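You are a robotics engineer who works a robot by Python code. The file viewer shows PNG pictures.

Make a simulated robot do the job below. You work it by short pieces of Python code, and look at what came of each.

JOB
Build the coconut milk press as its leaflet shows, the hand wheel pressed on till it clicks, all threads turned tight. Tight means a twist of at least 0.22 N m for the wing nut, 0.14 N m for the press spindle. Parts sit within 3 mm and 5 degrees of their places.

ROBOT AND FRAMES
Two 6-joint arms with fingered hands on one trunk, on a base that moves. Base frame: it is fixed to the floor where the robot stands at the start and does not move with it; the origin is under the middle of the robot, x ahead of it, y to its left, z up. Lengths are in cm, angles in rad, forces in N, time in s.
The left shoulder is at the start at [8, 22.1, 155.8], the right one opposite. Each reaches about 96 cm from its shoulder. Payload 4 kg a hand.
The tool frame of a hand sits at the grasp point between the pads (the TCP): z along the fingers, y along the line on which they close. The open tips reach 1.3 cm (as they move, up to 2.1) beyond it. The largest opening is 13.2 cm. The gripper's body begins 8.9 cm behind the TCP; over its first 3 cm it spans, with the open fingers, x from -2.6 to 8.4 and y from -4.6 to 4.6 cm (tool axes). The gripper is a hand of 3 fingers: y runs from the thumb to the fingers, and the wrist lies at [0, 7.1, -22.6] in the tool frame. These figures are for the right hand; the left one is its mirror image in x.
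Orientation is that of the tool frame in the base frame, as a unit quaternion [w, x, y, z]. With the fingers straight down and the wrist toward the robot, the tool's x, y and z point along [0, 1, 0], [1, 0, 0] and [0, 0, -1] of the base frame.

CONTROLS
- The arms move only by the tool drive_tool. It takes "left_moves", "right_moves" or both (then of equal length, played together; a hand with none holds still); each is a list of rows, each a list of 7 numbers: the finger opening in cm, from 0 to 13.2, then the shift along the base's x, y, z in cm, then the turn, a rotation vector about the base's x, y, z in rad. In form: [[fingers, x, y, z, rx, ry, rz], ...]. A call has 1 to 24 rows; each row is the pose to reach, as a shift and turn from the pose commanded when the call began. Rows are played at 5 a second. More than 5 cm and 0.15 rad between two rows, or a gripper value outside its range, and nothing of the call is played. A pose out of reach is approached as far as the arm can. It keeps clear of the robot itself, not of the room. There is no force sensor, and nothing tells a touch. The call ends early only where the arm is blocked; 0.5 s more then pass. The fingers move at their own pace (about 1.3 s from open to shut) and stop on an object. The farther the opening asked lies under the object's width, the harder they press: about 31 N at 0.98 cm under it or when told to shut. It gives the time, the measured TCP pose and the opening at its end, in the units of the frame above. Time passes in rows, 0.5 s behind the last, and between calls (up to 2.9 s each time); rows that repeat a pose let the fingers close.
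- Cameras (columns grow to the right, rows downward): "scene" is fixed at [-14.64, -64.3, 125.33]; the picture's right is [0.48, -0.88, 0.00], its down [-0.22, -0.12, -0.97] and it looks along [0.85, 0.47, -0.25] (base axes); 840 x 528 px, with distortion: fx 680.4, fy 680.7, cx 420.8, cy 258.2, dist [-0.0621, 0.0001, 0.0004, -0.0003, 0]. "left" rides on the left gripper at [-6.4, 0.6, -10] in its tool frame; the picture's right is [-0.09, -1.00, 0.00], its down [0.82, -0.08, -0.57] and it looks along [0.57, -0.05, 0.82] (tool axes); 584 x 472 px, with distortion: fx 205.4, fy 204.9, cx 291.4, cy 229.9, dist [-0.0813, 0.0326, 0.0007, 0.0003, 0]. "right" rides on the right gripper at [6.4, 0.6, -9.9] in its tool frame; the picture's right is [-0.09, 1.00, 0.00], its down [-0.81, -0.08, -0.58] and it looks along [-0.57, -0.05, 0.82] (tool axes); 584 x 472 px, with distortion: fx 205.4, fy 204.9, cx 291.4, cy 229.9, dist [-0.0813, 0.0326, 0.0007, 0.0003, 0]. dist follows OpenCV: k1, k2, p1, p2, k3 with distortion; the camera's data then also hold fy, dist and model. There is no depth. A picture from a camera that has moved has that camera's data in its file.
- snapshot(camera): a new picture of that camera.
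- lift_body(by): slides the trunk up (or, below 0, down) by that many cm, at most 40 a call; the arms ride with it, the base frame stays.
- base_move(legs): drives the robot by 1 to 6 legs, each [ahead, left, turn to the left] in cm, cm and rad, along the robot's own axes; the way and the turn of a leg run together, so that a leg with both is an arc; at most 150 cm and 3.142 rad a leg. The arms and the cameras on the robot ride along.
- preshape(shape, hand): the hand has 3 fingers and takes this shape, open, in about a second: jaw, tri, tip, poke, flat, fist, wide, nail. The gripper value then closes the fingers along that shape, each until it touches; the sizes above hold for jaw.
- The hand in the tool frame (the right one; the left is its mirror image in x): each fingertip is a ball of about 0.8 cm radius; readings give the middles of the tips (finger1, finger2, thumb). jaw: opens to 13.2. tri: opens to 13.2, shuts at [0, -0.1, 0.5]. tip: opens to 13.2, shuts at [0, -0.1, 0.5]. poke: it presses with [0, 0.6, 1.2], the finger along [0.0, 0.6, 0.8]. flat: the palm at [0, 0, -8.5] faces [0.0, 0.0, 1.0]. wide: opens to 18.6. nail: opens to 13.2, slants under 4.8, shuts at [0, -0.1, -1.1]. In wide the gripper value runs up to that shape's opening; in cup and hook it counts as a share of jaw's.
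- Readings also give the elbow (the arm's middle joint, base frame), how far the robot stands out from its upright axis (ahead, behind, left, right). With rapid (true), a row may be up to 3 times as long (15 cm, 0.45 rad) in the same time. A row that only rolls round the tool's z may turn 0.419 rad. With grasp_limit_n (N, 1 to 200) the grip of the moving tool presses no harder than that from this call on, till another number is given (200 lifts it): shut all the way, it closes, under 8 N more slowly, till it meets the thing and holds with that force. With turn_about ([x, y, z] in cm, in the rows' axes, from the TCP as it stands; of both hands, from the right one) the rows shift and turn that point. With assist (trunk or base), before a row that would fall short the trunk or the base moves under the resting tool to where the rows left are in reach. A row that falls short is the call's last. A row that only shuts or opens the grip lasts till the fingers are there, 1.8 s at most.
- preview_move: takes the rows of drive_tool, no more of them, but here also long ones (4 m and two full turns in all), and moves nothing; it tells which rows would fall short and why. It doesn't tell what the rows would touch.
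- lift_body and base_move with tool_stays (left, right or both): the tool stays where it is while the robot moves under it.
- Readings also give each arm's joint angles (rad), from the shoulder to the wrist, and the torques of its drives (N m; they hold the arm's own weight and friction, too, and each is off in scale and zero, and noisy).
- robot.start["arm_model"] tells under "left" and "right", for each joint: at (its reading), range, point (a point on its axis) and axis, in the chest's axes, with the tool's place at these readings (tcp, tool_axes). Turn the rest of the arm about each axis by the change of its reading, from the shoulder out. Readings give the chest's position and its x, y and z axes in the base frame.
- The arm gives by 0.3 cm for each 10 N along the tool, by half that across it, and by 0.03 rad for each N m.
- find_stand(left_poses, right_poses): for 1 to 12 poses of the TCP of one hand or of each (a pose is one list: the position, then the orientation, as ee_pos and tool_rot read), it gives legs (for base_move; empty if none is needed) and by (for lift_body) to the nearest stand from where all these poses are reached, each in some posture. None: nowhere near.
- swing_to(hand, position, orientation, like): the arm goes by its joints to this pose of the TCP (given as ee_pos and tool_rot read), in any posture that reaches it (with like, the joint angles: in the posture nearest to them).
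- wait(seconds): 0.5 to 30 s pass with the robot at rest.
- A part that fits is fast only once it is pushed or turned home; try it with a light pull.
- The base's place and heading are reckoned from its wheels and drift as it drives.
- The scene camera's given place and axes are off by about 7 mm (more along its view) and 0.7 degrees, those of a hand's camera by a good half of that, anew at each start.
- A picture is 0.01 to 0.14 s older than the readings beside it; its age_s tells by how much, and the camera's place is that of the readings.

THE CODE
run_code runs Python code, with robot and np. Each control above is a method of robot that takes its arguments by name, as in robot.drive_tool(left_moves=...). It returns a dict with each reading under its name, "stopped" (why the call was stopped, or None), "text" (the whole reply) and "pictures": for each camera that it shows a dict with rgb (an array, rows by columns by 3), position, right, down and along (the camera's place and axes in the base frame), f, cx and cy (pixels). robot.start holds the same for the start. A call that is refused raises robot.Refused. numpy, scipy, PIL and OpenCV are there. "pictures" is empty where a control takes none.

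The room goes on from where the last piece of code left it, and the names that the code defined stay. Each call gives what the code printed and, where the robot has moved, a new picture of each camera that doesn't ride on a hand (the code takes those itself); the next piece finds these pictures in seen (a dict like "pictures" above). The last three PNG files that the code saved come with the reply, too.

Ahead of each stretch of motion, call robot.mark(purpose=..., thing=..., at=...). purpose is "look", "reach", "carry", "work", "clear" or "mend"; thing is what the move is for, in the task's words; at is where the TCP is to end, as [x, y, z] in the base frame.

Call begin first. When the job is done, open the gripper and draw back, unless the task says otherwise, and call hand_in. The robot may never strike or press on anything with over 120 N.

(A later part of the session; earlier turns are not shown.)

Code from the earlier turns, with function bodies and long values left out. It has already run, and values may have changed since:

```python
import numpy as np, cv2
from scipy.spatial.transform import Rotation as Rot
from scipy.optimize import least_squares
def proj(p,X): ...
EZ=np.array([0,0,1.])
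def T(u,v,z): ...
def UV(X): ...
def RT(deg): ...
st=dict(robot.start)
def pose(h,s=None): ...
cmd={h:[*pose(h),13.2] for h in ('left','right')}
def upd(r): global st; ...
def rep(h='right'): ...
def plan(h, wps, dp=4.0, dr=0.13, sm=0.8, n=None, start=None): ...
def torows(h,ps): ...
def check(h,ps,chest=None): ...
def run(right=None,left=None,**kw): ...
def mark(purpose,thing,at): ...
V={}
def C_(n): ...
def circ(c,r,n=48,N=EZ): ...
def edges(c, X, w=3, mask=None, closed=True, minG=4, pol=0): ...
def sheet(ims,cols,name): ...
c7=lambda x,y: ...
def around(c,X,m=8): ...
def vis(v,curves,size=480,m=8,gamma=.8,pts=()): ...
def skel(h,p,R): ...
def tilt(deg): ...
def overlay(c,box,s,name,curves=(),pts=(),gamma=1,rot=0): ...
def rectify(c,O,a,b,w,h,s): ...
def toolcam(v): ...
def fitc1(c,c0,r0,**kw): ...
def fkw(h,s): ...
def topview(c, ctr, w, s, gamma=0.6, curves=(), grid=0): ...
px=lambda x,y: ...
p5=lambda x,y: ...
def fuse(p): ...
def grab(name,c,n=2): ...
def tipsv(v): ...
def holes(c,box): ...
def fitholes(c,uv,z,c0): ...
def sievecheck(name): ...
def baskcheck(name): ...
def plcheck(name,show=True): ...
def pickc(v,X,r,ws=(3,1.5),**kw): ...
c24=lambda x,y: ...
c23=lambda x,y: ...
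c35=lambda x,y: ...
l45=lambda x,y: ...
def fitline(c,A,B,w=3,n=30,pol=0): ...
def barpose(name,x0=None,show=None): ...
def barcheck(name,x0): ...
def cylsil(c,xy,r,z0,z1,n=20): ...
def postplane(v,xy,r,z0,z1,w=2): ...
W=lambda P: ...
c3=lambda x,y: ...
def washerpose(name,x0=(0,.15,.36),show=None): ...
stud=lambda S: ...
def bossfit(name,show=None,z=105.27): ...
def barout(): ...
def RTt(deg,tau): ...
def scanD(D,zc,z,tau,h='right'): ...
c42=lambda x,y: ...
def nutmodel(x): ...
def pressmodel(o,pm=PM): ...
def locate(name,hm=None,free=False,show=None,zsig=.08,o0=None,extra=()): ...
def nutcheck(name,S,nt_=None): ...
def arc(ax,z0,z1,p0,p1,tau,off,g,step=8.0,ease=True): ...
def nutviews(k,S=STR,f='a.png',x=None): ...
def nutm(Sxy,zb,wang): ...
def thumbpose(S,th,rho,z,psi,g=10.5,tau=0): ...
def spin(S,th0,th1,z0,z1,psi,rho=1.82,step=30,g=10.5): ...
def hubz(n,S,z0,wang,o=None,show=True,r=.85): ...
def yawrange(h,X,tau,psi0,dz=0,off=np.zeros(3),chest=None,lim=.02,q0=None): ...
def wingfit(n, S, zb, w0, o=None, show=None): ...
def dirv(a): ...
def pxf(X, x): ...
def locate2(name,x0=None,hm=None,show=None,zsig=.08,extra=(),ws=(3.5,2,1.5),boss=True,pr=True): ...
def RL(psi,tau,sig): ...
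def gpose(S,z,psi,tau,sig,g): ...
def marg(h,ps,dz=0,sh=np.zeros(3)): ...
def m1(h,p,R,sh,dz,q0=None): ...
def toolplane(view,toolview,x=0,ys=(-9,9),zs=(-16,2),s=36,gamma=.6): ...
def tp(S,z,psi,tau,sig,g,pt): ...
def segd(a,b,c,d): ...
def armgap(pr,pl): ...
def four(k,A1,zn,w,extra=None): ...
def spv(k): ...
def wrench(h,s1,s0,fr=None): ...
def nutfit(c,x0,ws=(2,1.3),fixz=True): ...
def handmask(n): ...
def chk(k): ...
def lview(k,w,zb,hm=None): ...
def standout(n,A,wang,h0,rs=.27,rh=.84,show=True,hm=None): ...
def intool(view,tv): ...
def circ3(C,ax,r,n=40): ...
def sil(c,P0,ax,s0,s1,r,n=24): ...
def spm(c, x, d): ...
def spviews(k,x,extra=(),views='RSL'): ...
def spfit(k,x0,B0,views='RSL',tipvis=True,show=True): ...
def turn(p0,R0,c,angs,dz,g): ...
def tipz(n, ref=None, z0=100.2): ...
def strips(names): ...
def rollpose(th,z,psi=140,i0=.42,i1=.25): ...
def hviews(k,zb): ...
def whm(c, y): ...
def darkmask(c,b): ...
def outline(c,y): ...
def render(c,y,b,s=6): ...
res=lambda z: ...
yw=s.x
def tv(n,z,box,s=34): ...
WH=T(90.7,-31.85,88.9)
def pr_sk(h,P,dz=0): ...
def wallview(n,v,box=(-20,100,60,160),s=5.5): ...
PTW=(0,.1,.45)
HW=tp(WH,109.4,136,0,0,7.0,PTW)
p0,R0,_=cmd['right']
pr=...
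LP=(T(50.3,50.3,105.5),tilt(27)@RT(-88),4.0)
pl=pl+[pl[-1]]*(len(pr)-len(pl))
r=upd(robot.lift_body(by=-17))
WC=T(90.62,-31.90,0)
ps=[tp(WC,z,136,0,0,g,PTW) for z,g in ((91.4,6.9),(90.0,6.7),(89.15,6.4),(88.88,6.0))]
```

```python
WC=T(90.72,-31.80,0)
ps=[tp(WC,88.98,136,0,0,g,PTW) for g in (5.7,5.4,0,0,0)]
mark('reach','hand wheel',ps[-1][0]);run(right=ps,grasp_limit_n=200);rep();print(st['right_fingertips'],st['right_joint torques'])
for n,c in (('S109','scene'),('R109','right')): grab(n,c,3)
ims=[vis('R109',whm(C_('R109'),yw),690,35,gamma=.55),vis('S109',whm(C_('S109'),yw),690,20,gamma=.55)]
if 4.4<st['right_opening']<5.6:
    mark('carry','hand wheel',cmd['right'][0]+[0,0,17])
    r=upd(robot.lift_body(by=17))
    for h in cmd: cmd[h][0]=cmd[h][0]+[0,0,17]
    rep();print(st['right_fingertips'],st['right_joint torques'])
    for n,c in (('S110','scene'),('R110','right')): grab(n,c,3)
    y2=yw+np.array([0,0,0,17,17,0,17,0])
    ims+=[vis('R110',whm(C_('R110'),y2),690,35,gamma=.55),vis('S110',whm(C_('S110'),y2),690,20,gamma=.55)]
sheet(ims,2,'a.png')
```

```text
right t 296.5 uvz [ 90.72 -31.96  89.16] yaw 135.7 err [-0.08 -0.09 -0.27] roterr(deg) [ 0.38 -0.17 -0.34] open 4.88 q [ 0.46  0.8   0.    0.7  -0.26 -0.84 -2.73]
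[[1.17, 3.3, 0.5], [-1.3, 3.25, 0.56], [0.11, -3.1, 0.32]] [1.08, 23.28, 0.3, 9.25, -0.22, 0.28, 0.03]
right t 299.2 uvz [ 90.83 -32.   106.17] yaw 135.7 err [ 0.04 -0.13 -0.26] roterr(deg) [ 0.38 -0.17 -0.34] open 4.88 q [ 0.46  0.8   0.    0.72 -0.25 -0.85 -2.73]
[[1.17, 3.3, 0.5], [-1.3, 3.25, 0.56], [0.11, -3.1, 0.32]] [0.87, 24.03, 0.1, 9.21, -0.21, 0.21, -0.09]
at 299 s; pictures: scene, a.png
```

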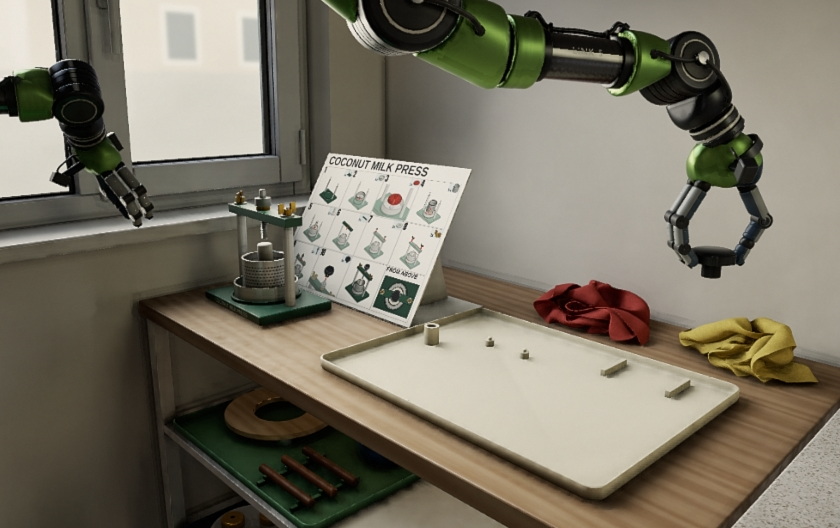

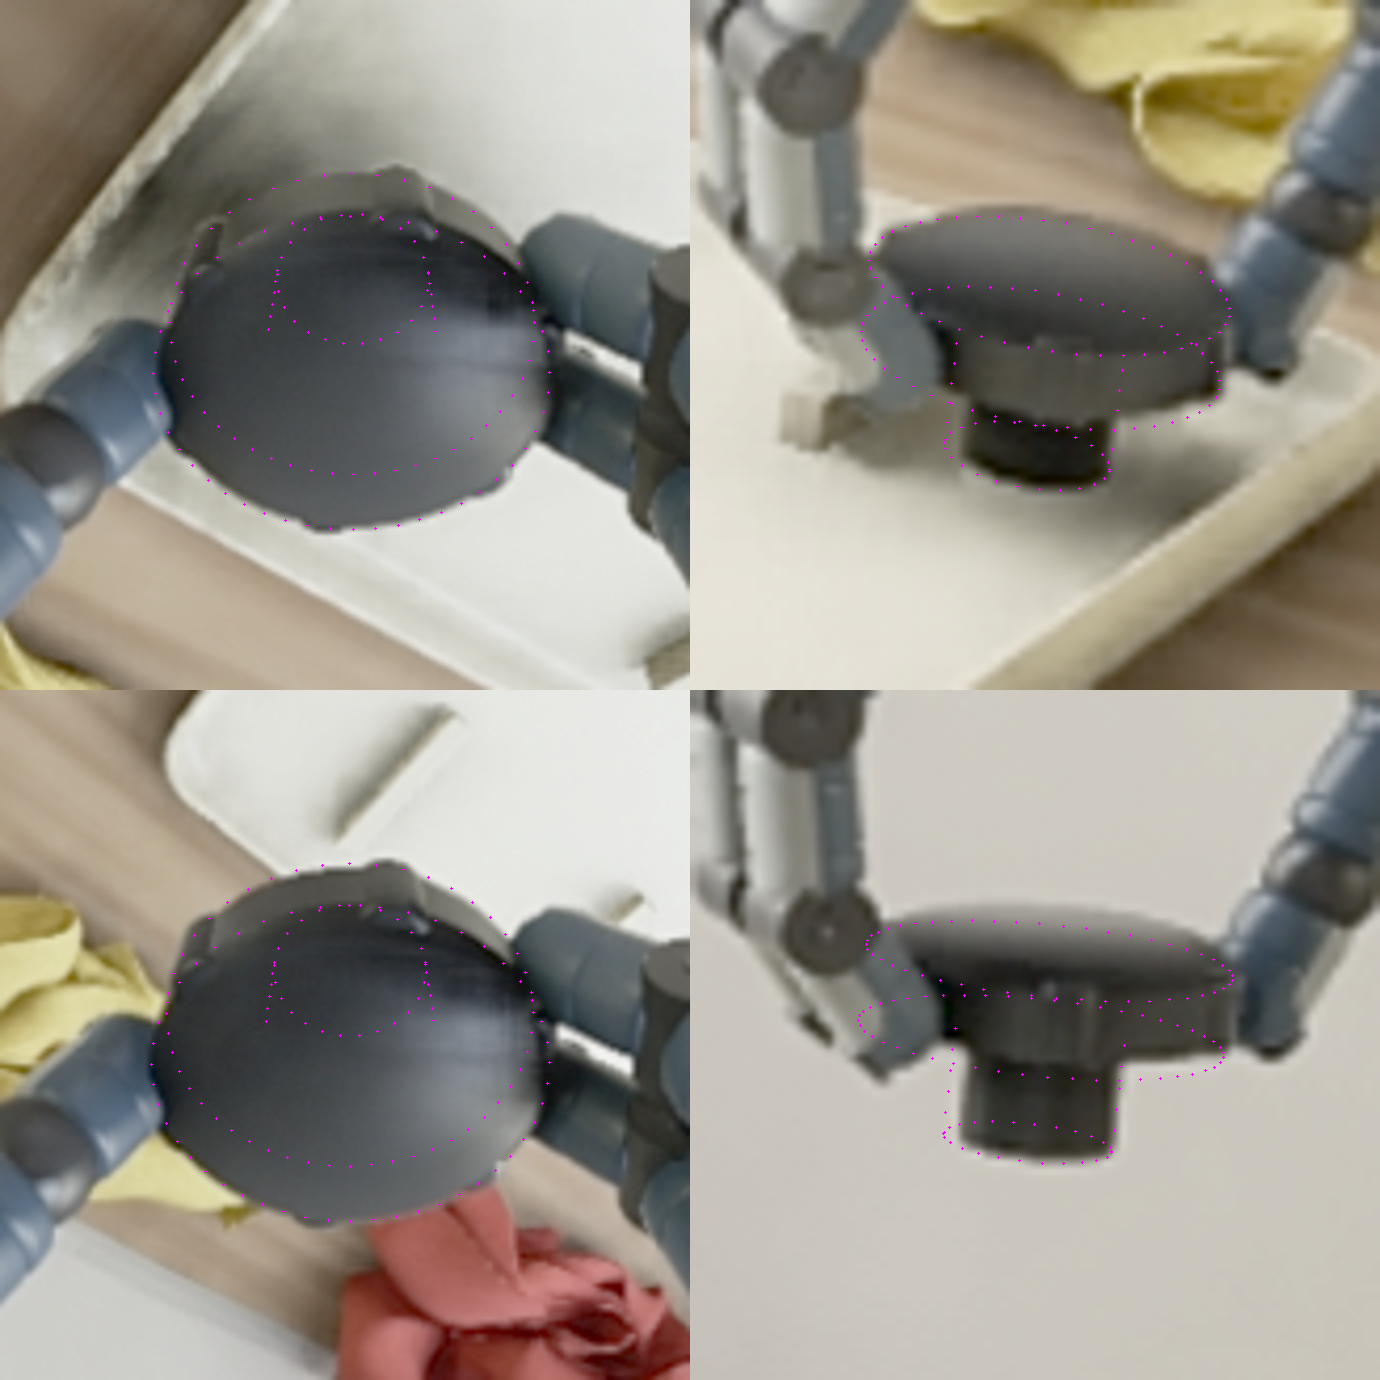

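```python
hbW=np.array([0.0,.08,2.55]);STUB=T(71.99,43.58,108.15)
p0,R0,_=cmd['right']
H=tp(STUB,109.5,165,0,0,0,hbW)
pr=plan('right',[(T(85,-20,110),RT(139),0),(T(76,8,113.2),RT(150),0),(T(72,34,113.2),RT(162),0),H],dp=4.4,sm=.9)
print(len(pr),check('right',pr)[0],min(armgap(a,cmd['left'])[0] for a in pr))
assert check('right',pr)[0].min()>.05 and min(armgap(a,cmd['left'])[0] for a in pr)>14.5
mark('carry','hand wheel',H[0]);run(right=pr);rep();print(st['right_fingertips'],st['right_joint torques'])
for n,c in (('S111','scene'),('L111','left'),('R111','right')): grab(n,c,4)
def wviews(k,gam=.65,curves=True):
    ims=[];p,R=V['R%d'%k]['tool']
    cv=[p+circ3(hbW,EZ,1.15,30)@R.T,circ(STUB,.58,20),circ(STUB-[0,0,1.55],1.48,40)] if curves else []
    for v in 'SLR':
        c=C_(v+str(k));b=around(c,[circ(np.r_[STUB[:2],104.5],3.6,8),circ(p+[0,0,1],3.6,8)],2);ims.append(overlay(c,b,690/max(b[2]-b[0],b[3]-b[1]),None,cv,gamma=gam if v!='L' else 1))
    sheet(ims,2,'a.png')
wviews(111)
```

```text
20 [0.26 0.25 0.26 0.27 0.29 0.31 0.34 0.38 0.42 0.47 0.46 0.43 0.42 0.4  0.39 0.39 0.4  0.43 0.46 0.48] 18.16890204714749
right t 304.6 uvz [ 72.08  43.46 111.94] yaw 164.7 err [ 0.01 -0.1  -0.11] roterr(deg) [ 0.33 -0.15 -0.28] open 4.87 q [-0.88  0.56  0.    1.31 -0.62 -1.53 -2.08]
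[[1.17, 3.3, 0.5], [-1.3, 3.25, 0.56], [0.11, -3.1, 0.32]] [0.96, 19.65, 0.1, 8.98, -0.42, 0.13, -0.07]
at 305 s; pictures: scene, a.png
```

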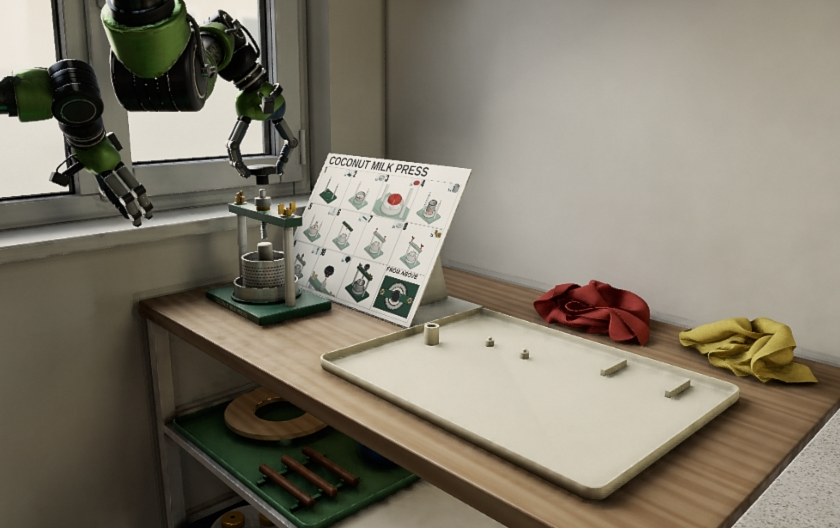

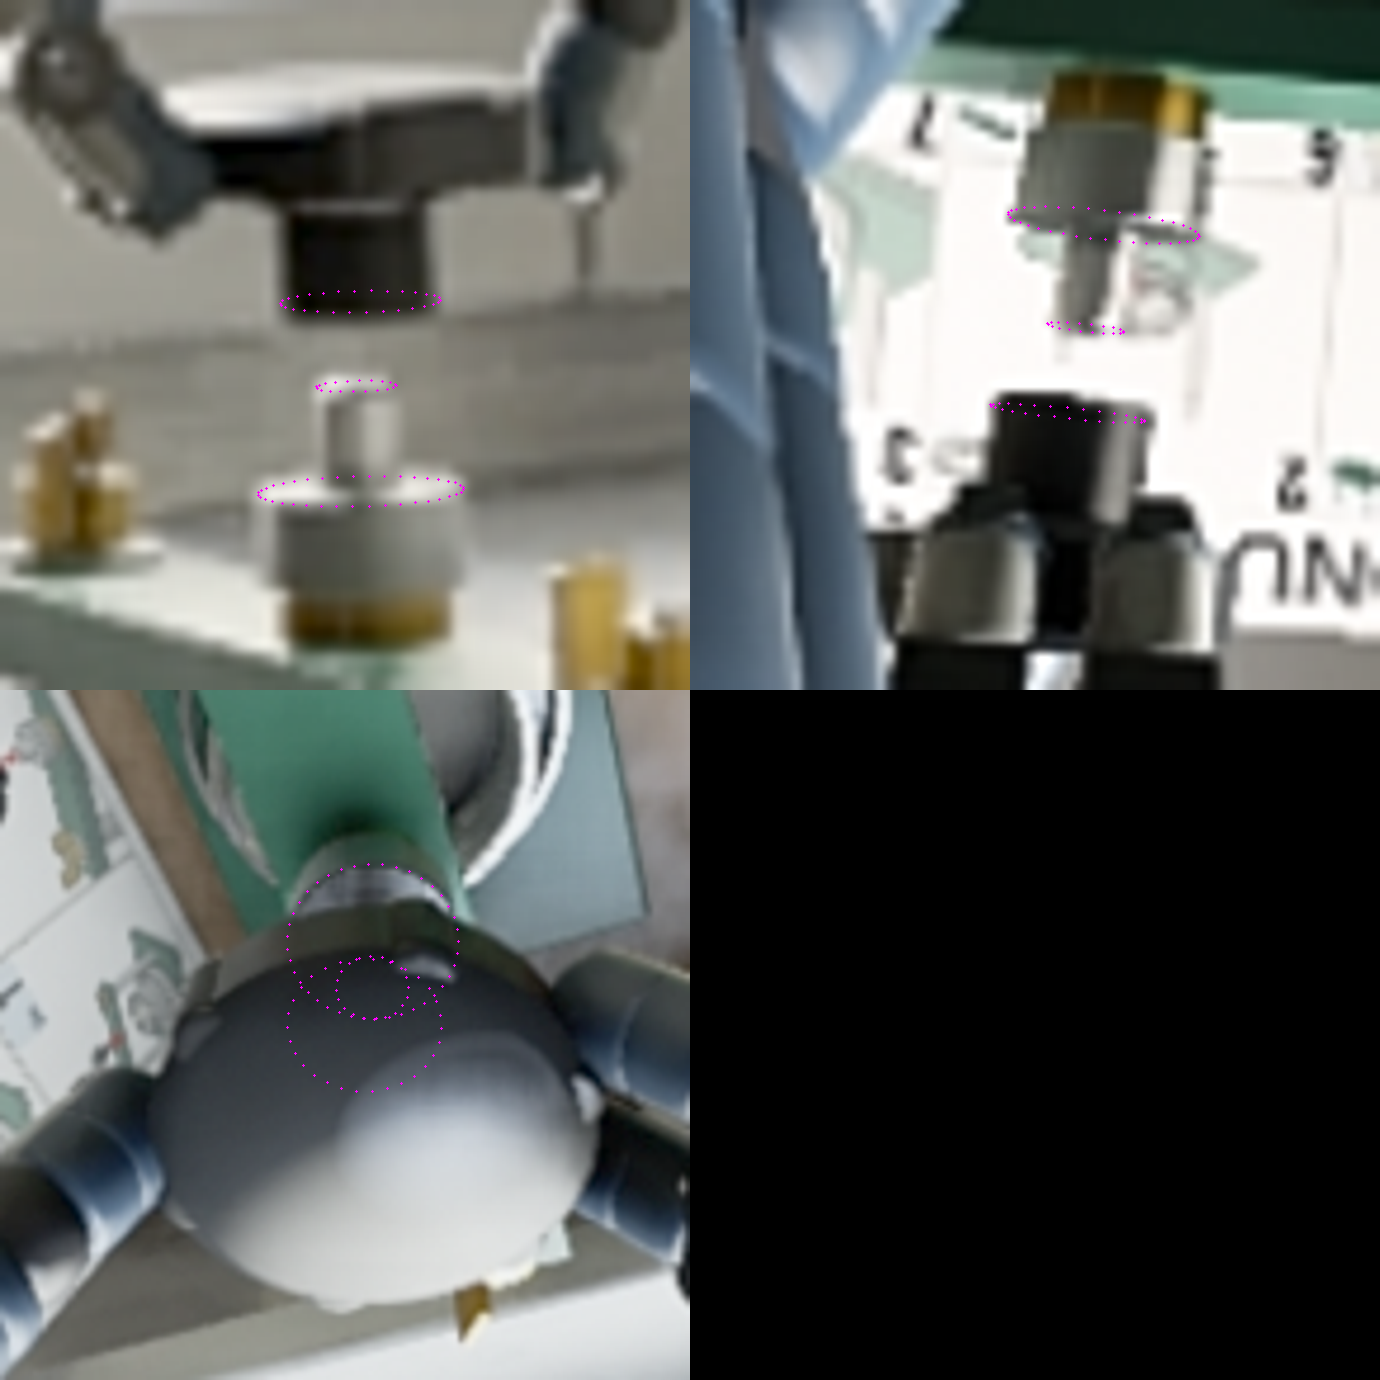

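```python
def wm2(c,y):
    # y: hub-bottom centre (3, tool), tilt(2), rh, Lhub, R, thick
    ax=np.array([y[3],y[4],1.]);ax/=np.linalg.norm(ax);P=y[:3];o=[]
    e=c['position']-P;e-=ax*(e@ax);e/=np.linalg.norm(e)
    def arcp(C,r,lo,hi,n):
        f=np.cross(ax,e);t=np.radians(np.linspace(lo,hi,n));return C+r*(np.outer(np.cos(t),e)+np.outer(np.sin(t),f))
    return o,ax,P,arcp
def wcurves(v,c,y):
    _,ax,P,arcp=wm2(c,y)
    if v[0]=='R': return [arcp(P-(y[6]+y[8])*ax,y[7],115,245,40),arcp(P-y[6]*ax,y[7],-55,55,30)]
    o=sil(c,P,ax,-1.1,-.25,y[5],8)+[arcp(P,y[5]*.97,-50,50,12)]
    if v=='S110': o+=[arcp(P-y[6]*ax,y[7],*sg,10) for sg in ((35,70),(-70,-35))]
    if v=='S111': o+=[arcp(P-y[6]*ax,y[7],*sg,8) for sg in ((32,55),(-55,-32))]
    return o
vs=[('R110','R110'),('S110','R110'),('S111','R111'),('L111','R111')];cams={v:intool(v,t) for v,t in vs}
y=np.r_[0,.08,2.65,0,-.03,1.12,1.75,2.72,1.15,np.zeros(6)];y0=y.copy()
off=lambda v,y:{'R110':np.zeros(2),'S110':y[9:11],'S111':y[11:13],'L111':y[13:15]}[v]
for w in (2.5,1.5,1.2):
    dat={}
    for v,_ in vs:
        c=dict(cams[v]);c['cx']+=off(v,y)[0];c['cy']+=off(v,y)[1];dat[v]=[edges(c,X,w,None,closed=False,minG=5) for X in wcurves(v,c,y)]
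    res=lambda y:np.concatenate([np.sum((proj(cams[v],X[I])+off(v,y)-E)*N,1) for v,_ in vs for X,(E,N,I) in zip(wcurves(v,cams[v],y),dat[v]) if len(I)]+[(y-y0)*np.r_[1,1,1,1,1,5,5,5,5,np.full(6,.3)]])
    s=least_squares(res,y,loss='cauchy',f_scale=.3);y=s.x
print(y[:3],np.degrees(y[3:5]),y[5:9],y[9:],np.median(abs(s.fun)));cov=np.linalg.inv(s.jac.T@s.jac)*.2**2;print('sd tilt',np.degrees(np.sqrt(np.diag(cov)[3:5])))
ims=[]
for v,_ in vs:
    c=dict(cams[v]);c['cx']+=off(v,y)[0];c['cy']+=off(v,y)[1];M=wcurves(v,c,y);b=around(c,M,8);ims.append(overlay(c,b,690/max(b[2]-b[0],b[3]-b[1]),None,M,np.vstack([d[0] for d in dat[v] if len(d[2])]),gamma=.65))
sheet(ims,2,'a.png');yW=y.copy()
p,R=V['R111']['tool'];print('axis world',np.degrees(UV(R@np.r_[y[3:5],1])[:2]))
```

```text
[0.11 0.17 2.69] [ 1.86 -0.89] [1.17 1.97 2.79 1.14] [ 0.42 -0.12  0.4   0.25  1.31 -0.  ] 0.1101581791249858
sd tilt [0.45 0.24]
axis world [ 0.49 -1.66]
at 305 s; pictures: a.png
```

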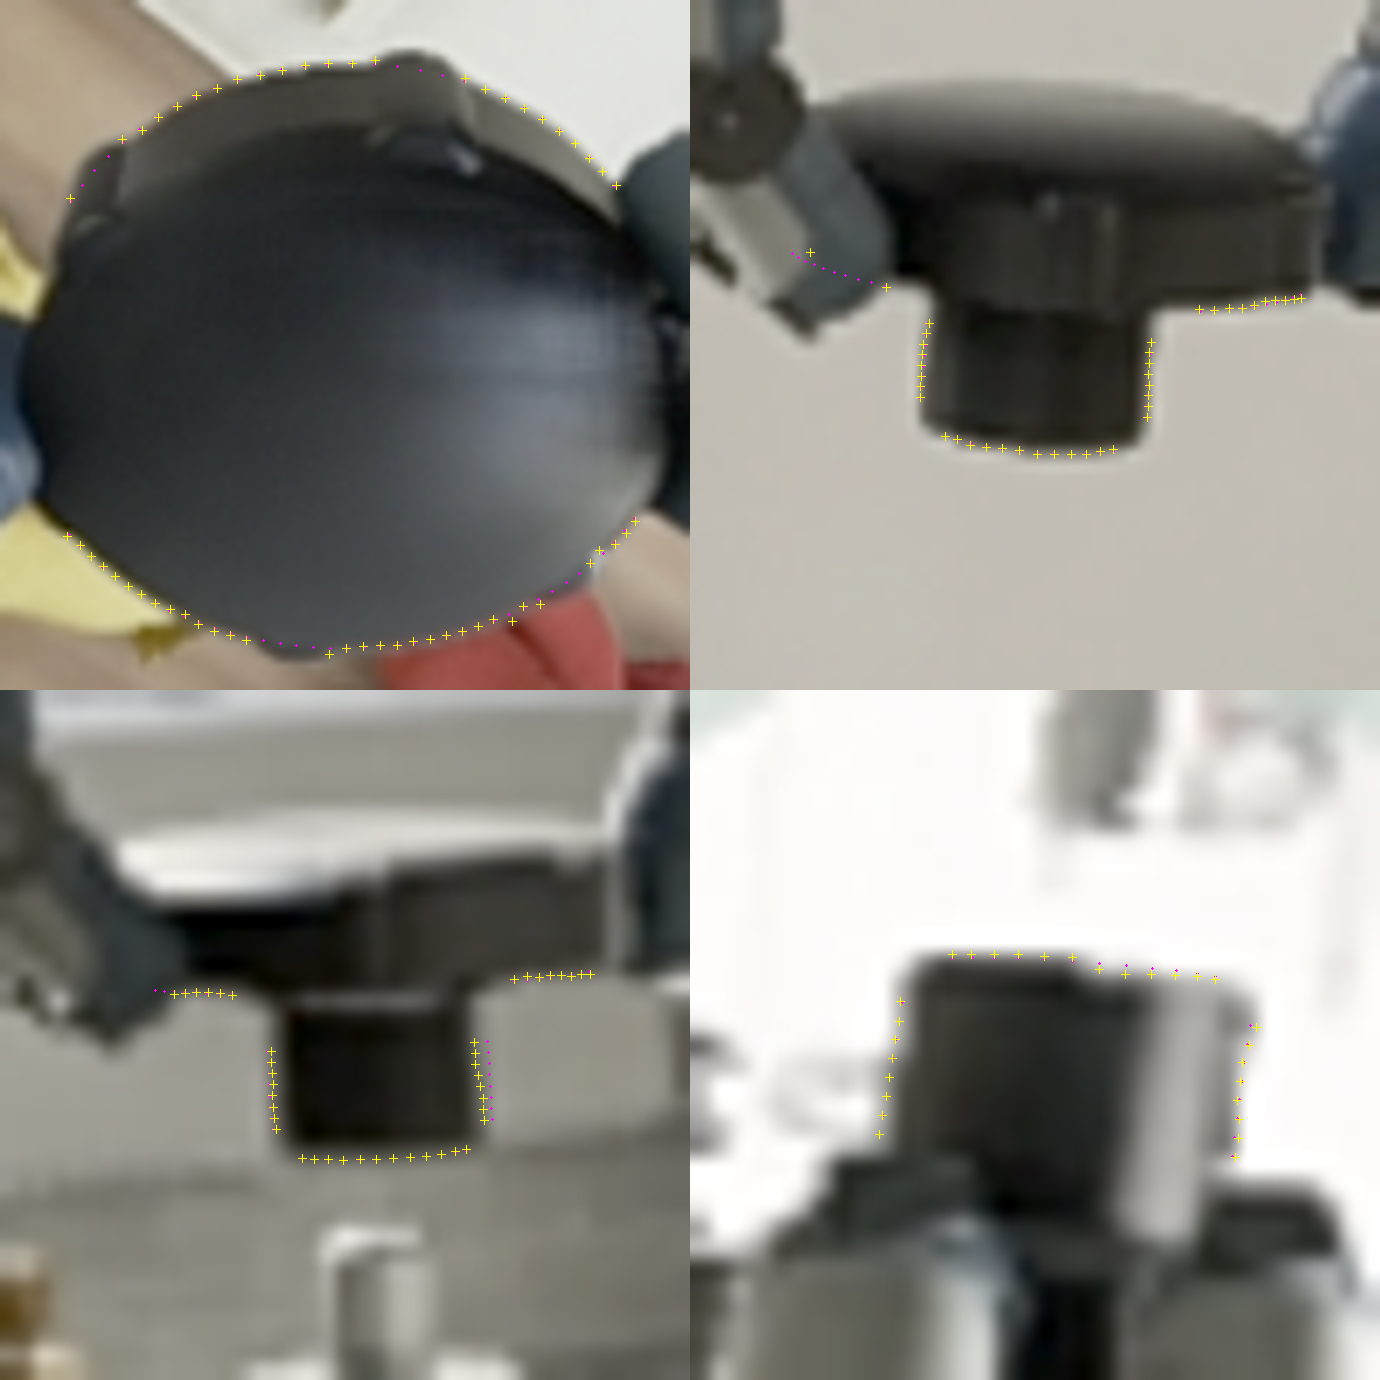

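```python
hbW=np.array([.06,.1,2.68])
p0,R0,_=cmd['right']
aw=T(np.radians(.7),np.radians(-1.35),-1);aw/=np.linalg.norm(aw)
R1=Rot.from_rotvec(np.cross(aw,-EZ)).as_matrix()@R0
t0=p0+R0@hbW;t1=t0+T(-.07,.09,-.8)
pr=[(t0+(t1-t0)*np.array([a,a,b])-R1@hbW,R1,0) for a,b in ((.8,.5),(1,1))]
mark('carry','hand wheel',pr[-1][0]);run(right=pr);rep();print(st['right_fingertips'],st['right_joint torques'])
for n,c in (('S112','scene'),('L112','left'),('R112','right')): grab(n,c,4)
def align(k,show=True):
    p,R=V['R%d'%k]['tool'];hb=p+R@hbW;out=[];ims=[]
    for v in 'SL':
        c=C_(v+str(k));A=np.r_[STUB[:2],0];d=c['position']-A;d[2]=0;d/=np.linalg.norm(d);e=np.cross(EZ,d);res=[];EE=[]
        for z0,z1,r in ((hb[2]+.25,hb[2]+.95,1.15),(105.55,106.35,1.48),(104.65,105.1,1.31)):
            mid=[]
            for X in sil(c,A,EZ,z0,z1,r,8):
                E,N,I=edges(c,X,2.2,None,closed=False,minG=2.5)
                if len(I)<3: mid.append(np.nan);continue
                EE.append(E);uv=proj(c,X[I]);j=np.sum((proj(c,X[I]+.1*e)-uv)*N,1)/.1;mid.append(np.median(np.sum((E-uv)*N,1)/j))
            res.append(mid)
        res=np.array(res);print(v,'dir %.0f'%np.degrees(np.arctan2(*UV(e)[1::-1])),'edges hub/head/boss',res.round(2).tolist(),'centres',res.mean(1))
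        out.append((UV(e)[:2],np.nanmean(res[1:].mean(1))-res[0].mean()))
        b=around(c,[circ(np.r_[STUB[:2],104.3],2.6,8),circ(hb+[0,0,2],2.6,8)],2);ims.append(overlay(c,b,690/max(b[2]-b[0],b[3]-b[1]),None,[],np.vstack(EE),gamma=.7 if v=='S' else 1))
    d=np.linalg.solve(np.array([o[0] for o in out]),[o[1] for o in out]);print('stub - hub',d,'hub bottom z',hb[2]);sheet(ims,2,'a.png');return d
align(111);align(112)
```

```text
right t 305.3 uvz [ 72.08  43.46 111.18] yaw 164.7 err [ 0.05 -0.13 -0.07] roterr(deg) [ 0.41 -0.   -0.28] open 4.87 q [-0.87  0.55  0.    1.31 -0.6  -1.52 -2.06]
[[1.17, 3.3, 0.5], [-1.3, 3.25, 0.56], [0.11, -3.1, 0.32]] [0.77, 19.78, 0.65, 8.13, -0.55, 0.19, 0.01]
S dir -31 edges hub/head/boss [[0.03, 0.12], [-0.05, 0.23], [-0.08, 0.1]] centres [0.07 0.09 0.01]
L dir -101 edges hub/head/boss [[-0.03, -0.09], [-0.06, -0.07], [-0.07, 0.0]] centres [-0.06 -0.06 -0.04]
stub - hub [-0.03 -0.01] hub bottom z 109.26019365304292
S dir -31 edges hub/head/boss [[-0.13, 0.04], [-0.05, 0.23], [-0.08, 0.1]] centres [-0.05  0.09  0.01]
L dir -101 edges hub/head/boss [[-0.08, -0.15], [-0.06, -0.07], [-0.07, -0.03]] centres [-0.12 -0.07 -0.05]
stub - hub [ 0.07 -0.07] hub bottom z 108.52202518130757
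at 305 s; pictures: scene, a.png
```

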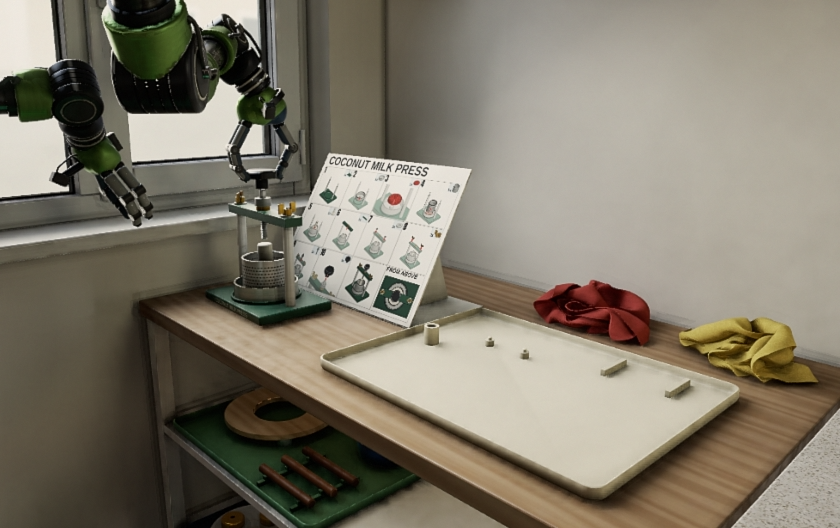

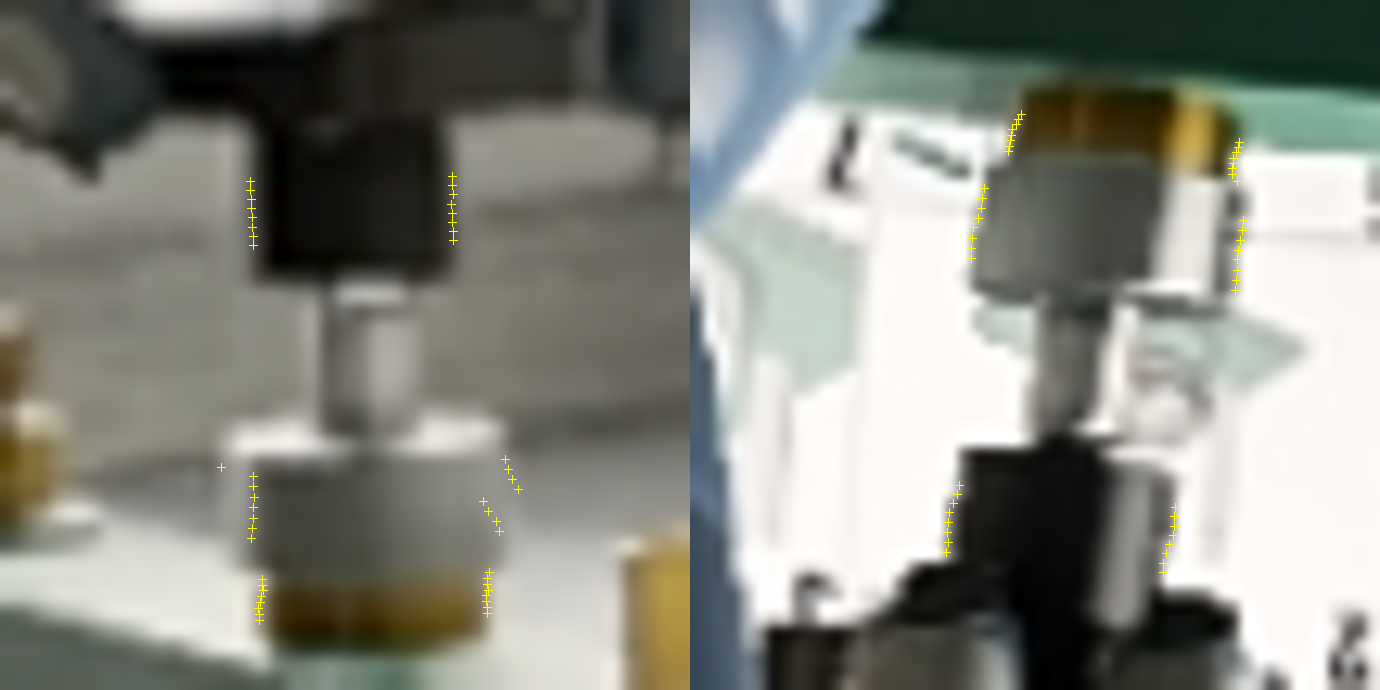

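```python
s0=dict(st);p0,R0,_=cmd['right']
pr=[(p0+T(.04,-.05,dz),R0,0) for dz in (-.2,-.55,-.9,-1.2)]
mark('carry','hand wheel',pr[-1][0]);run(right=pr);rep();print(st['right_fingertips'],st['right_joint torques'])
w=wrench('right',st,s0)
for n,c in (('S113','scene'),('L113','left'),('R113','right')): grab(n,c,3)
wviews(113)
```

```text
right t 306.6 uvz [ 72.    43.5  109.95] yaw 164.7 err [-0.07 -0.04 -0.1 ] roterr(deg) [ 0.41 -0.   -0.28] open 4.86 q [-0.87  0.54  0.    1.28 -0.6  -1.49 -2.05]
[[1.14, 3.25, 0.45], [-1.3, 3.25, 0.56], [0.11, -3.1, 0.32]] [1.21, 19.32, 0.06, 8.75, -0.35, 0.18, -0.06]
F [-0.35 -0.05  0.04] M [0.02 0.02 0.08] sd Mz 0.11
at 307 s; pictures: scene, a.png
```

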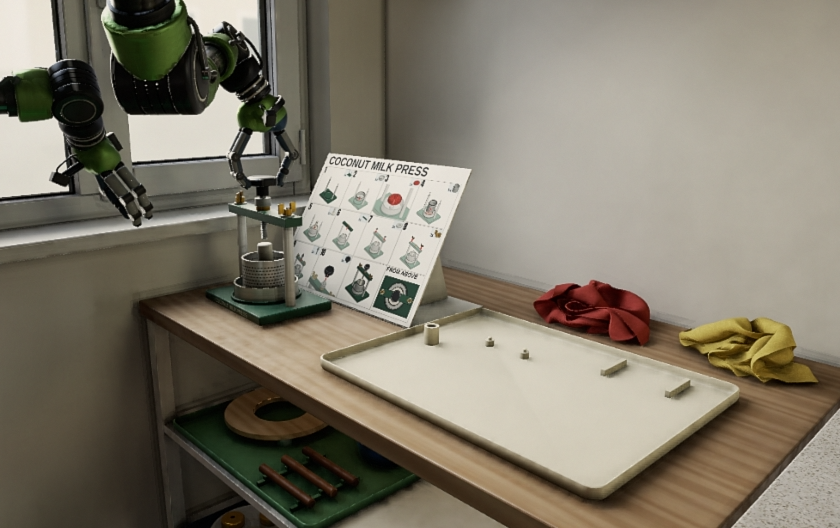

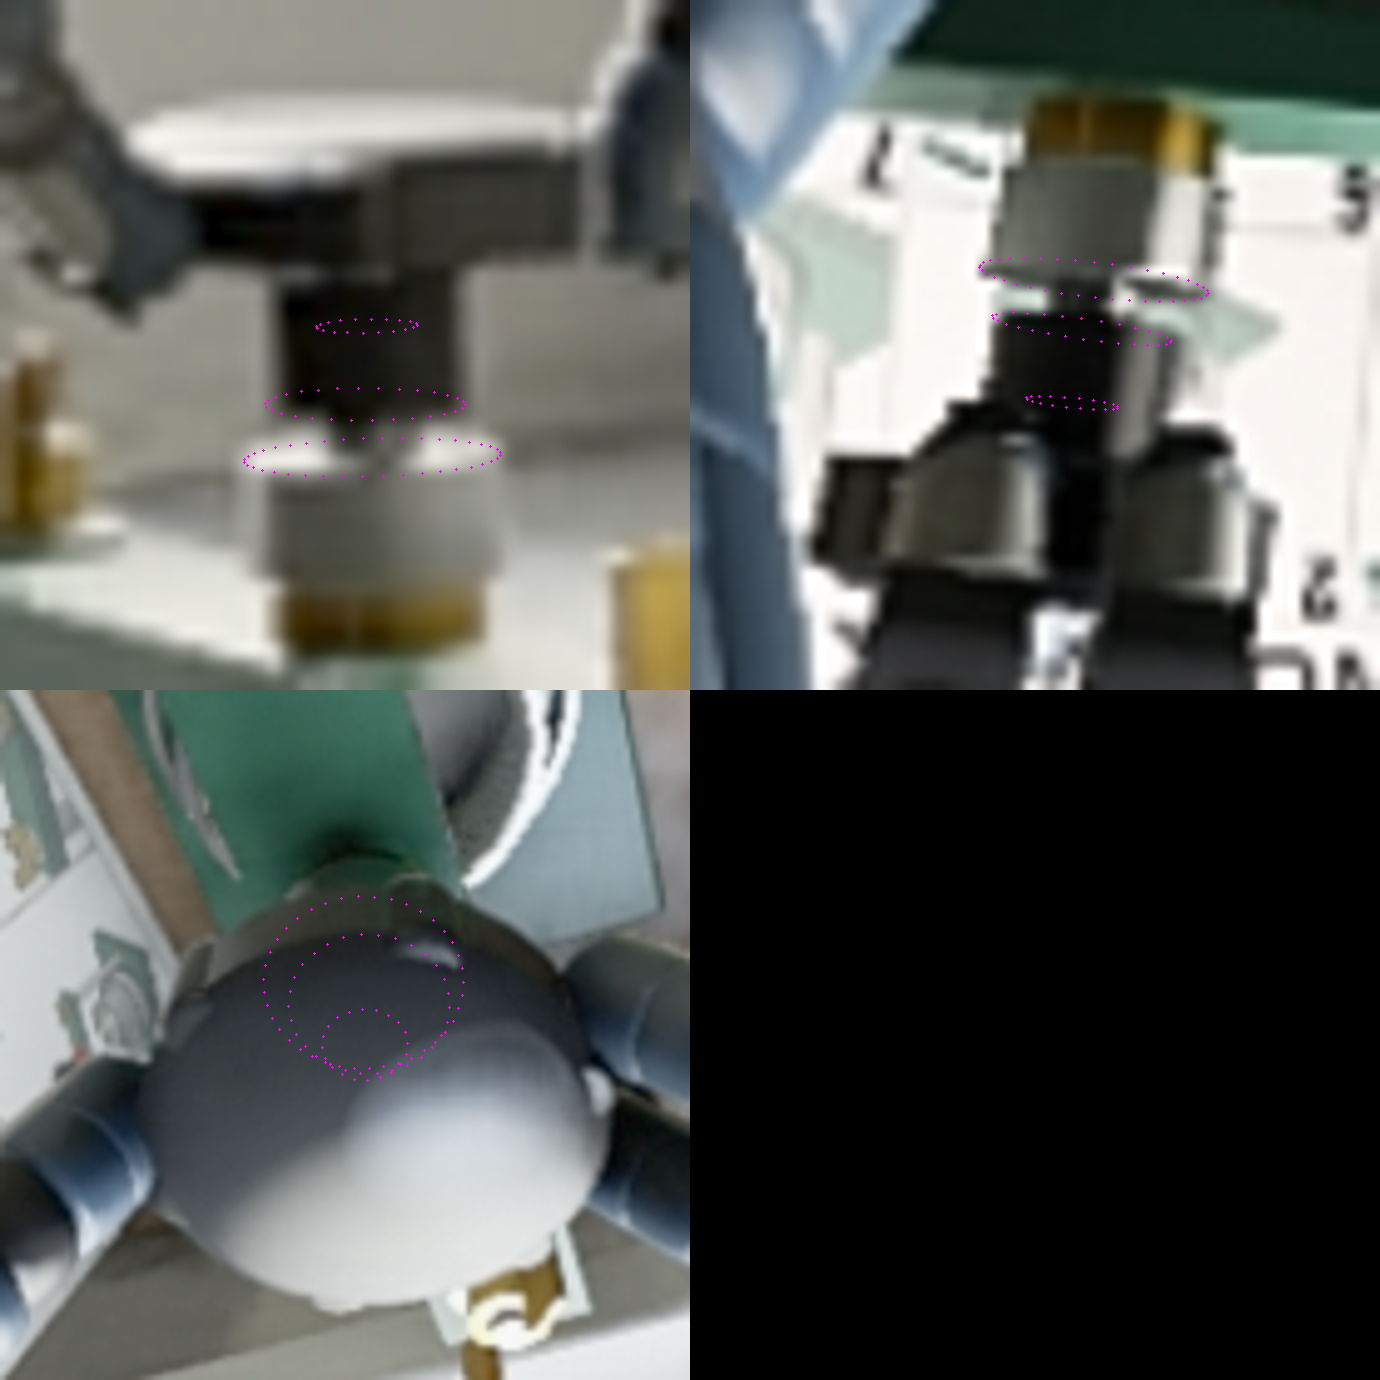

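```python
p0,R0,_=cmd['right'];PW0=p0.copy()
pr=[(p0+T(0,0,dz),R0,0) for dz in (-.4,-.8,-1.2,-1.6,-1.9)]
mark('work','hand wheel',pr[-1][0]);run(right=pr);rep();print(st['right_fingertips'],st['right_joint torques'])
w=wrench('right',st,s0)
for n,c in (('S114','scene'),('L114','left'),('R114','right')): grab(n,c,3)
wviews(114,curves=False)
```

```text
right t 307.9 uvz [ 72.08  43.55 109.19] yaw 164.6 err [0.01 0.01 1.04] roterr(deg) [ 0.67 -0.56 -0.45] open 4.87 q [-0.87  0.54  0.    1.26 -0.6  -1.46 -2.03]
[[1.24, 3.19, 0.42], [-1.2, 3.19, 0.48], [0.11, -3.1, 0.32]] [0.9, 6.86, 0.34, -0.85, 1.05, -0.26, 0.08]
F [  1.08   1.72 -24.05] M [0.01 0.02 0.04] sd Mz 0.12
at 308 s; pictures: scene, a.png
```

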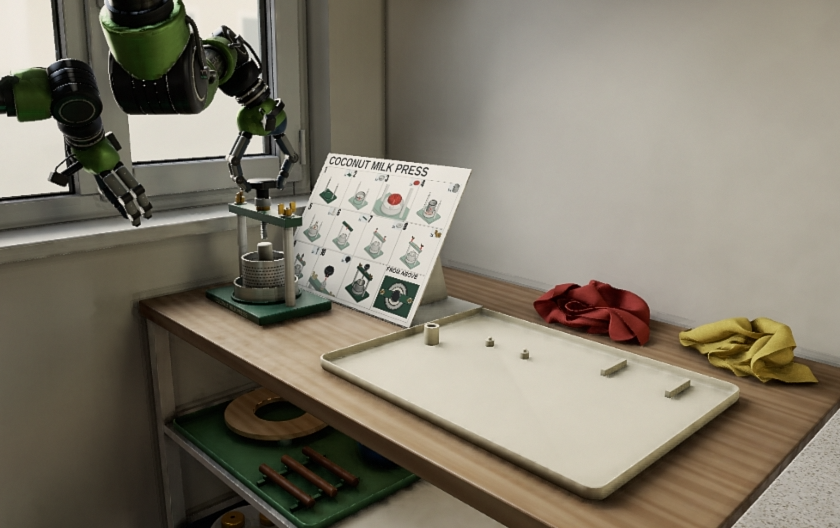

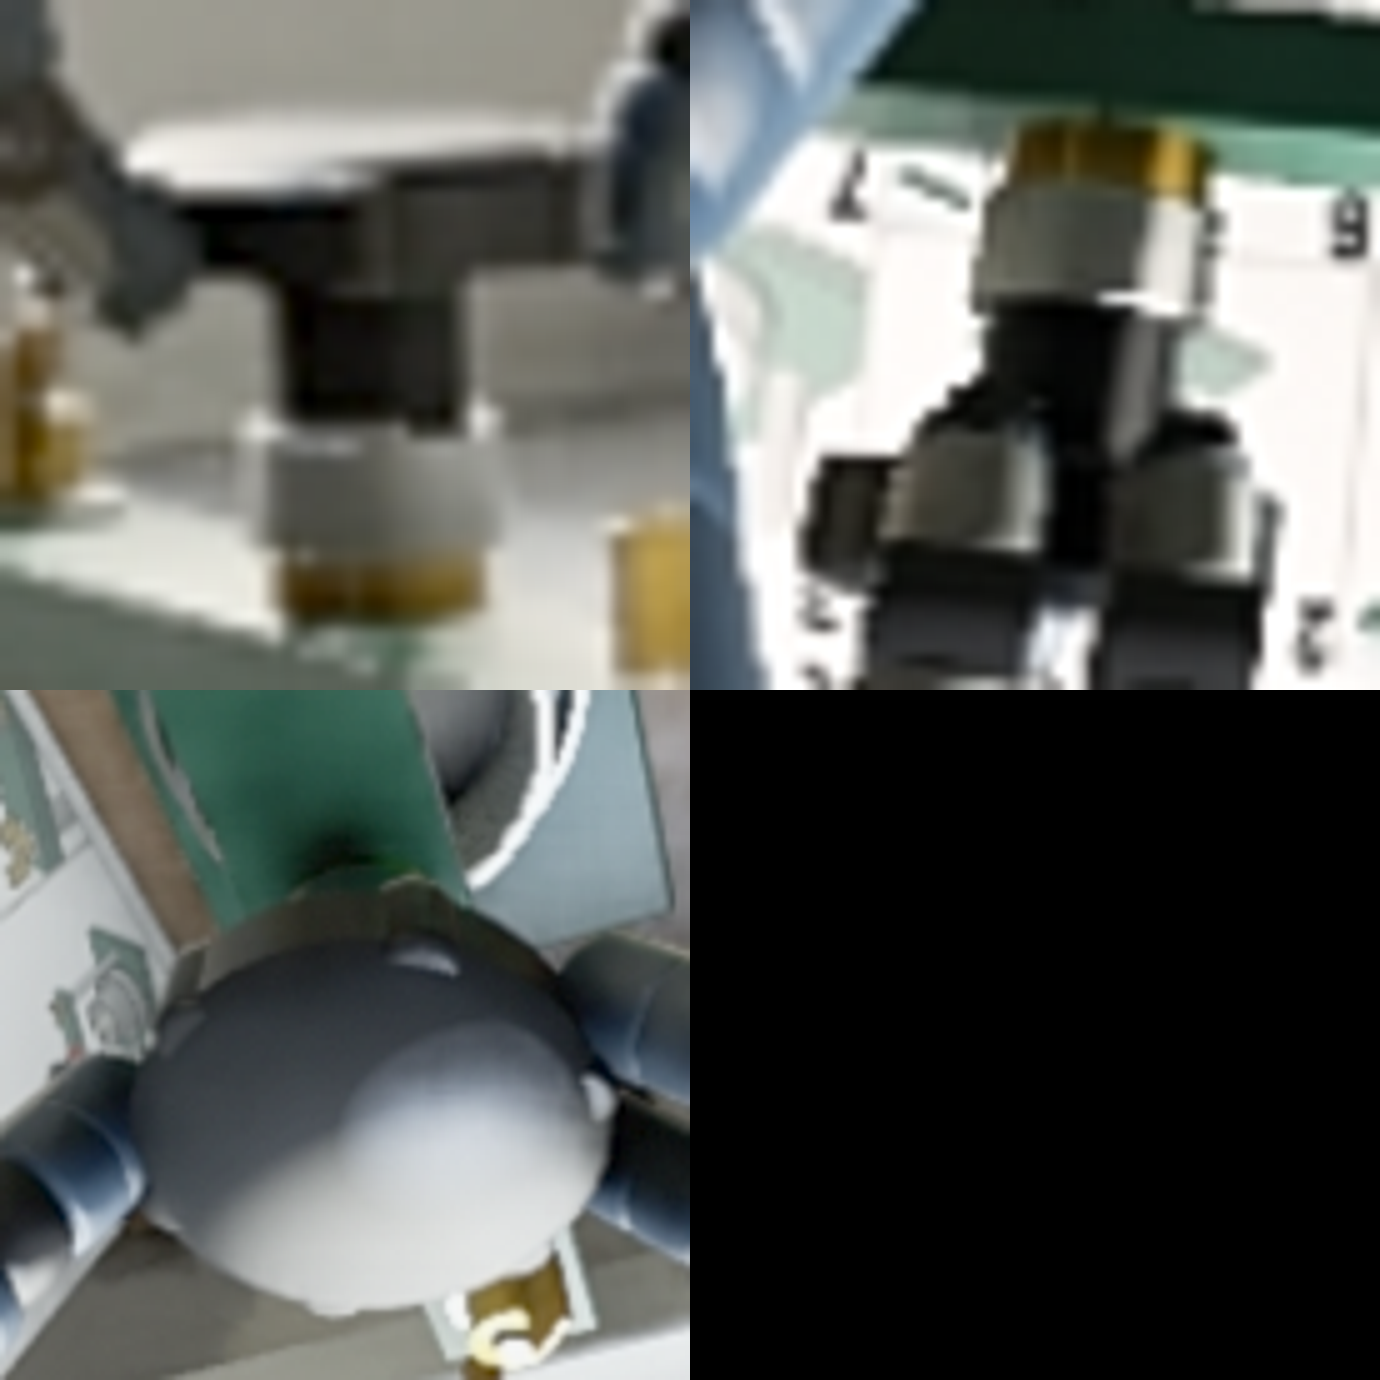

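```python
pr=[(PW0+T(0,0,dz),R0,0) for dz in (-2.2,-2.4)]
mark('work','hand wheel',pr[-1][0]);run(right=pr);rep();w=wrench('right',st,s0)
zs=pose('right')[0][2];grab('S115','scene',3);grab('L115','left',3);grab('R115','right',1)
pr=[(PW0+T(0,0,dz),R0,0) for dz in (-1.7,-1.0,-.5,-.2)]
mark('work','hand wheel',pr[-1][0]);run(right=pr);rep();print(st['right_fingertips'],st['right_joint torques']);w=wrench('right',st,s0)
for n,c in (('S116','scene'),('L116','left'),('R116','right')): grab(n,c,3)
ims=[]
for v in 'SL':
    for k in (114,115,116):
        c=C_(v+str(k));b=around(C_(v+'114'),[circ(np.r_[STUB[:2],104.5],3,8),circ(np.r_[STUB[:2],110],3,8)],2);ims.append(overlay(c,b,460/max(b[2]-b[0],b[3]-b[1]),None,gamma=.7 if v=='S' else 1))
sheet(ims,3,'a.png')
```

```text
right t 308.6 uvz [ 72.25  43.45 109.12] yaw 164.6 err [ 0.18 -0.08  1.47] roterr(deg) [ 0.91 -0.31 -0.39] open 4.98 q [-0.87  0.54  0.    1.25 -0.6  -1.46 -2.03]
F [  1.21   2.39 -31.18] M [0.01 0.01 0.06] sd Mz 0.12
right t 309.6 uvz [ 72.11  43.55 109.38] yaw 164.6 err [ 0.04  0.01 -0.47] roterr(deg) [ 0.25  0.16 -0.38] open 4.98 q [-0.87  0.54  0.    1.27 -0.6  -1.48 -2.04]
[[1.2, 3.38, 0.39], [-1.19, 3.37, 0.42], [-0.09, -3.09, 0.23]] [0.82, 21.66, 0.18, 11.18, -0.62, 0.02, -0.13]
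F [-1.9  -0.91  6.24] M [0.02 0.01 0.05] sd Mz 0.11
at 310 s; pictures: scene, a.png
```

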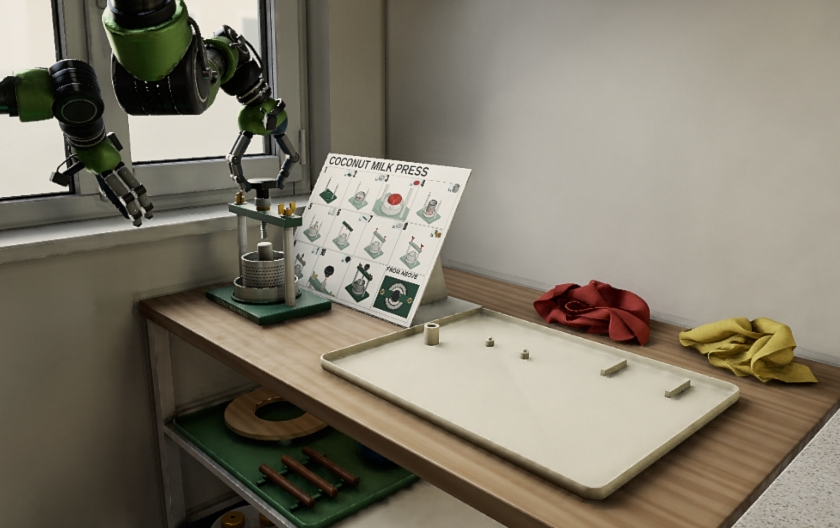

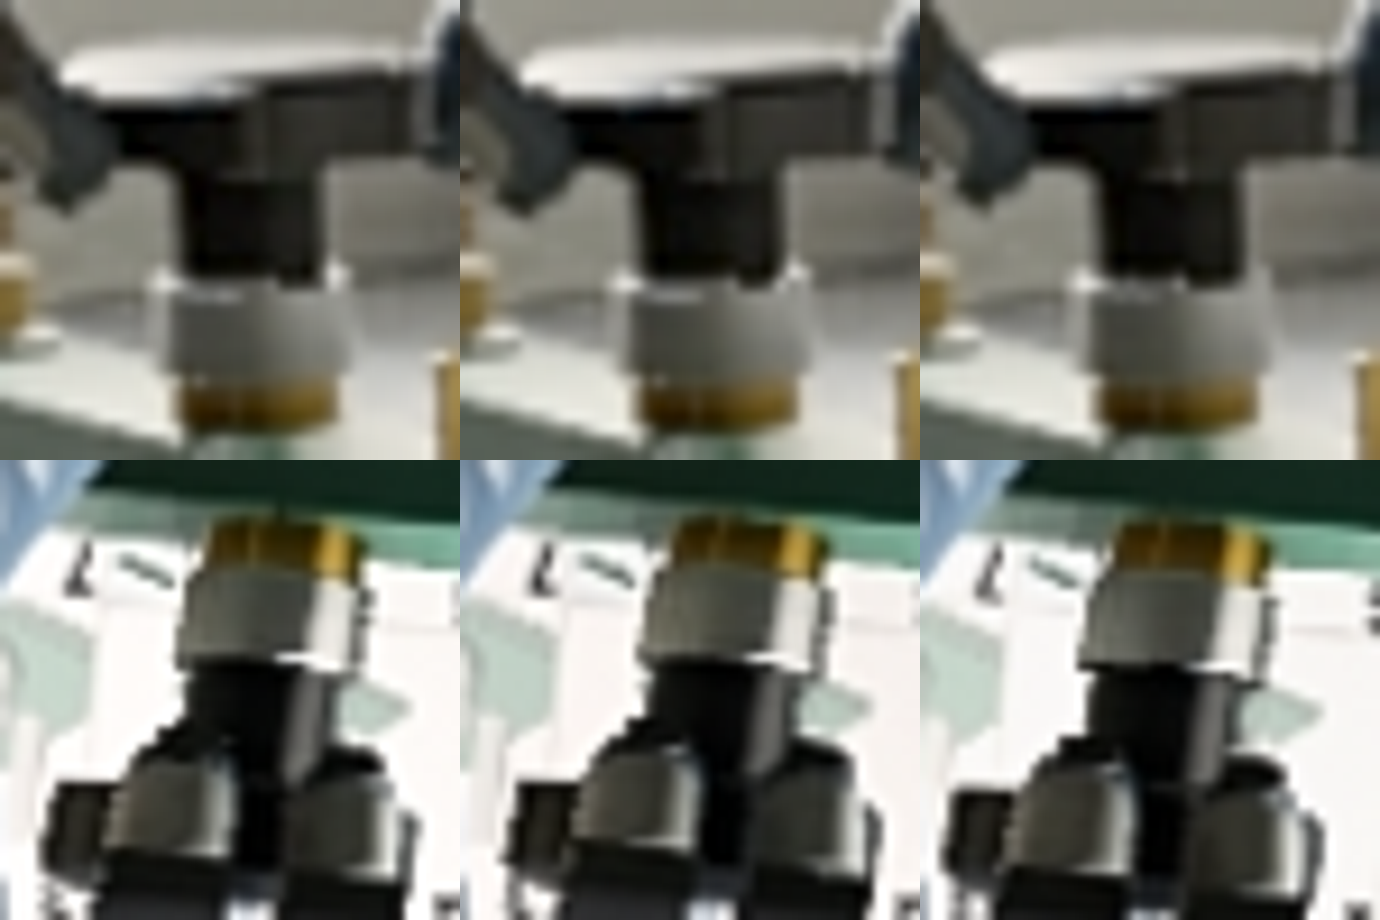

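```python
p1=PW0+T(0,0,-.7)
first=[(p1,R0,0),(p1,R0,7.2),(p1+[0,0,.2],R0,8)]
END=(T(58,22,115),RT(150),9)
pr=plan('right',[(p1+[0,0,4],R0,8.5,2.0),(T(68,37,115),RT(160),9),END],dp=3.8,sm=.8,start=list(first[-1]))
print(check('right',first+pr)[0].min(),min(armgap(a,cmd['left'])[0] for a in pr))
assert check('right',first+pr)[0].min()>.03
mark('clear','hand wheel',END[0]);run(right=first+pr);rep();print(st['right_fingertips'])
for n,c in (('S117','scene'),('L117','left'),('R117','right')): grab(n,c,4)
ims=[]
for v in 'SRL':
    c=C_(v+'117');b=around(c,[circ(T(72,43.6,86),13,12),circ(T(72,43.6,111),11,12)],2);ims.append(overlay(c,b,700/max(b[2]-b[0],b[3]-b[1]),None,gamma=.75))
sheet(ims,2,'a.png')
```

```text
0.11062771350312728 18.34336424215711
right t 314.0 uvz [ 57.89  22.06 114.82] yaw 149.6 err [-0.11  0.06 -0.18] roterr(deg) [ 0.27  0.22 -0.42] open 8.8 q [-0.81 -0.01  0.    2.21 -0.72 -1.9  -2.15]
[[1.17, 5.21, 0.55], [-1.2, 5.17, 0.47], [-0.05, -5.4, 0.4]]
at 314 s; pictures: scene, a.png
```

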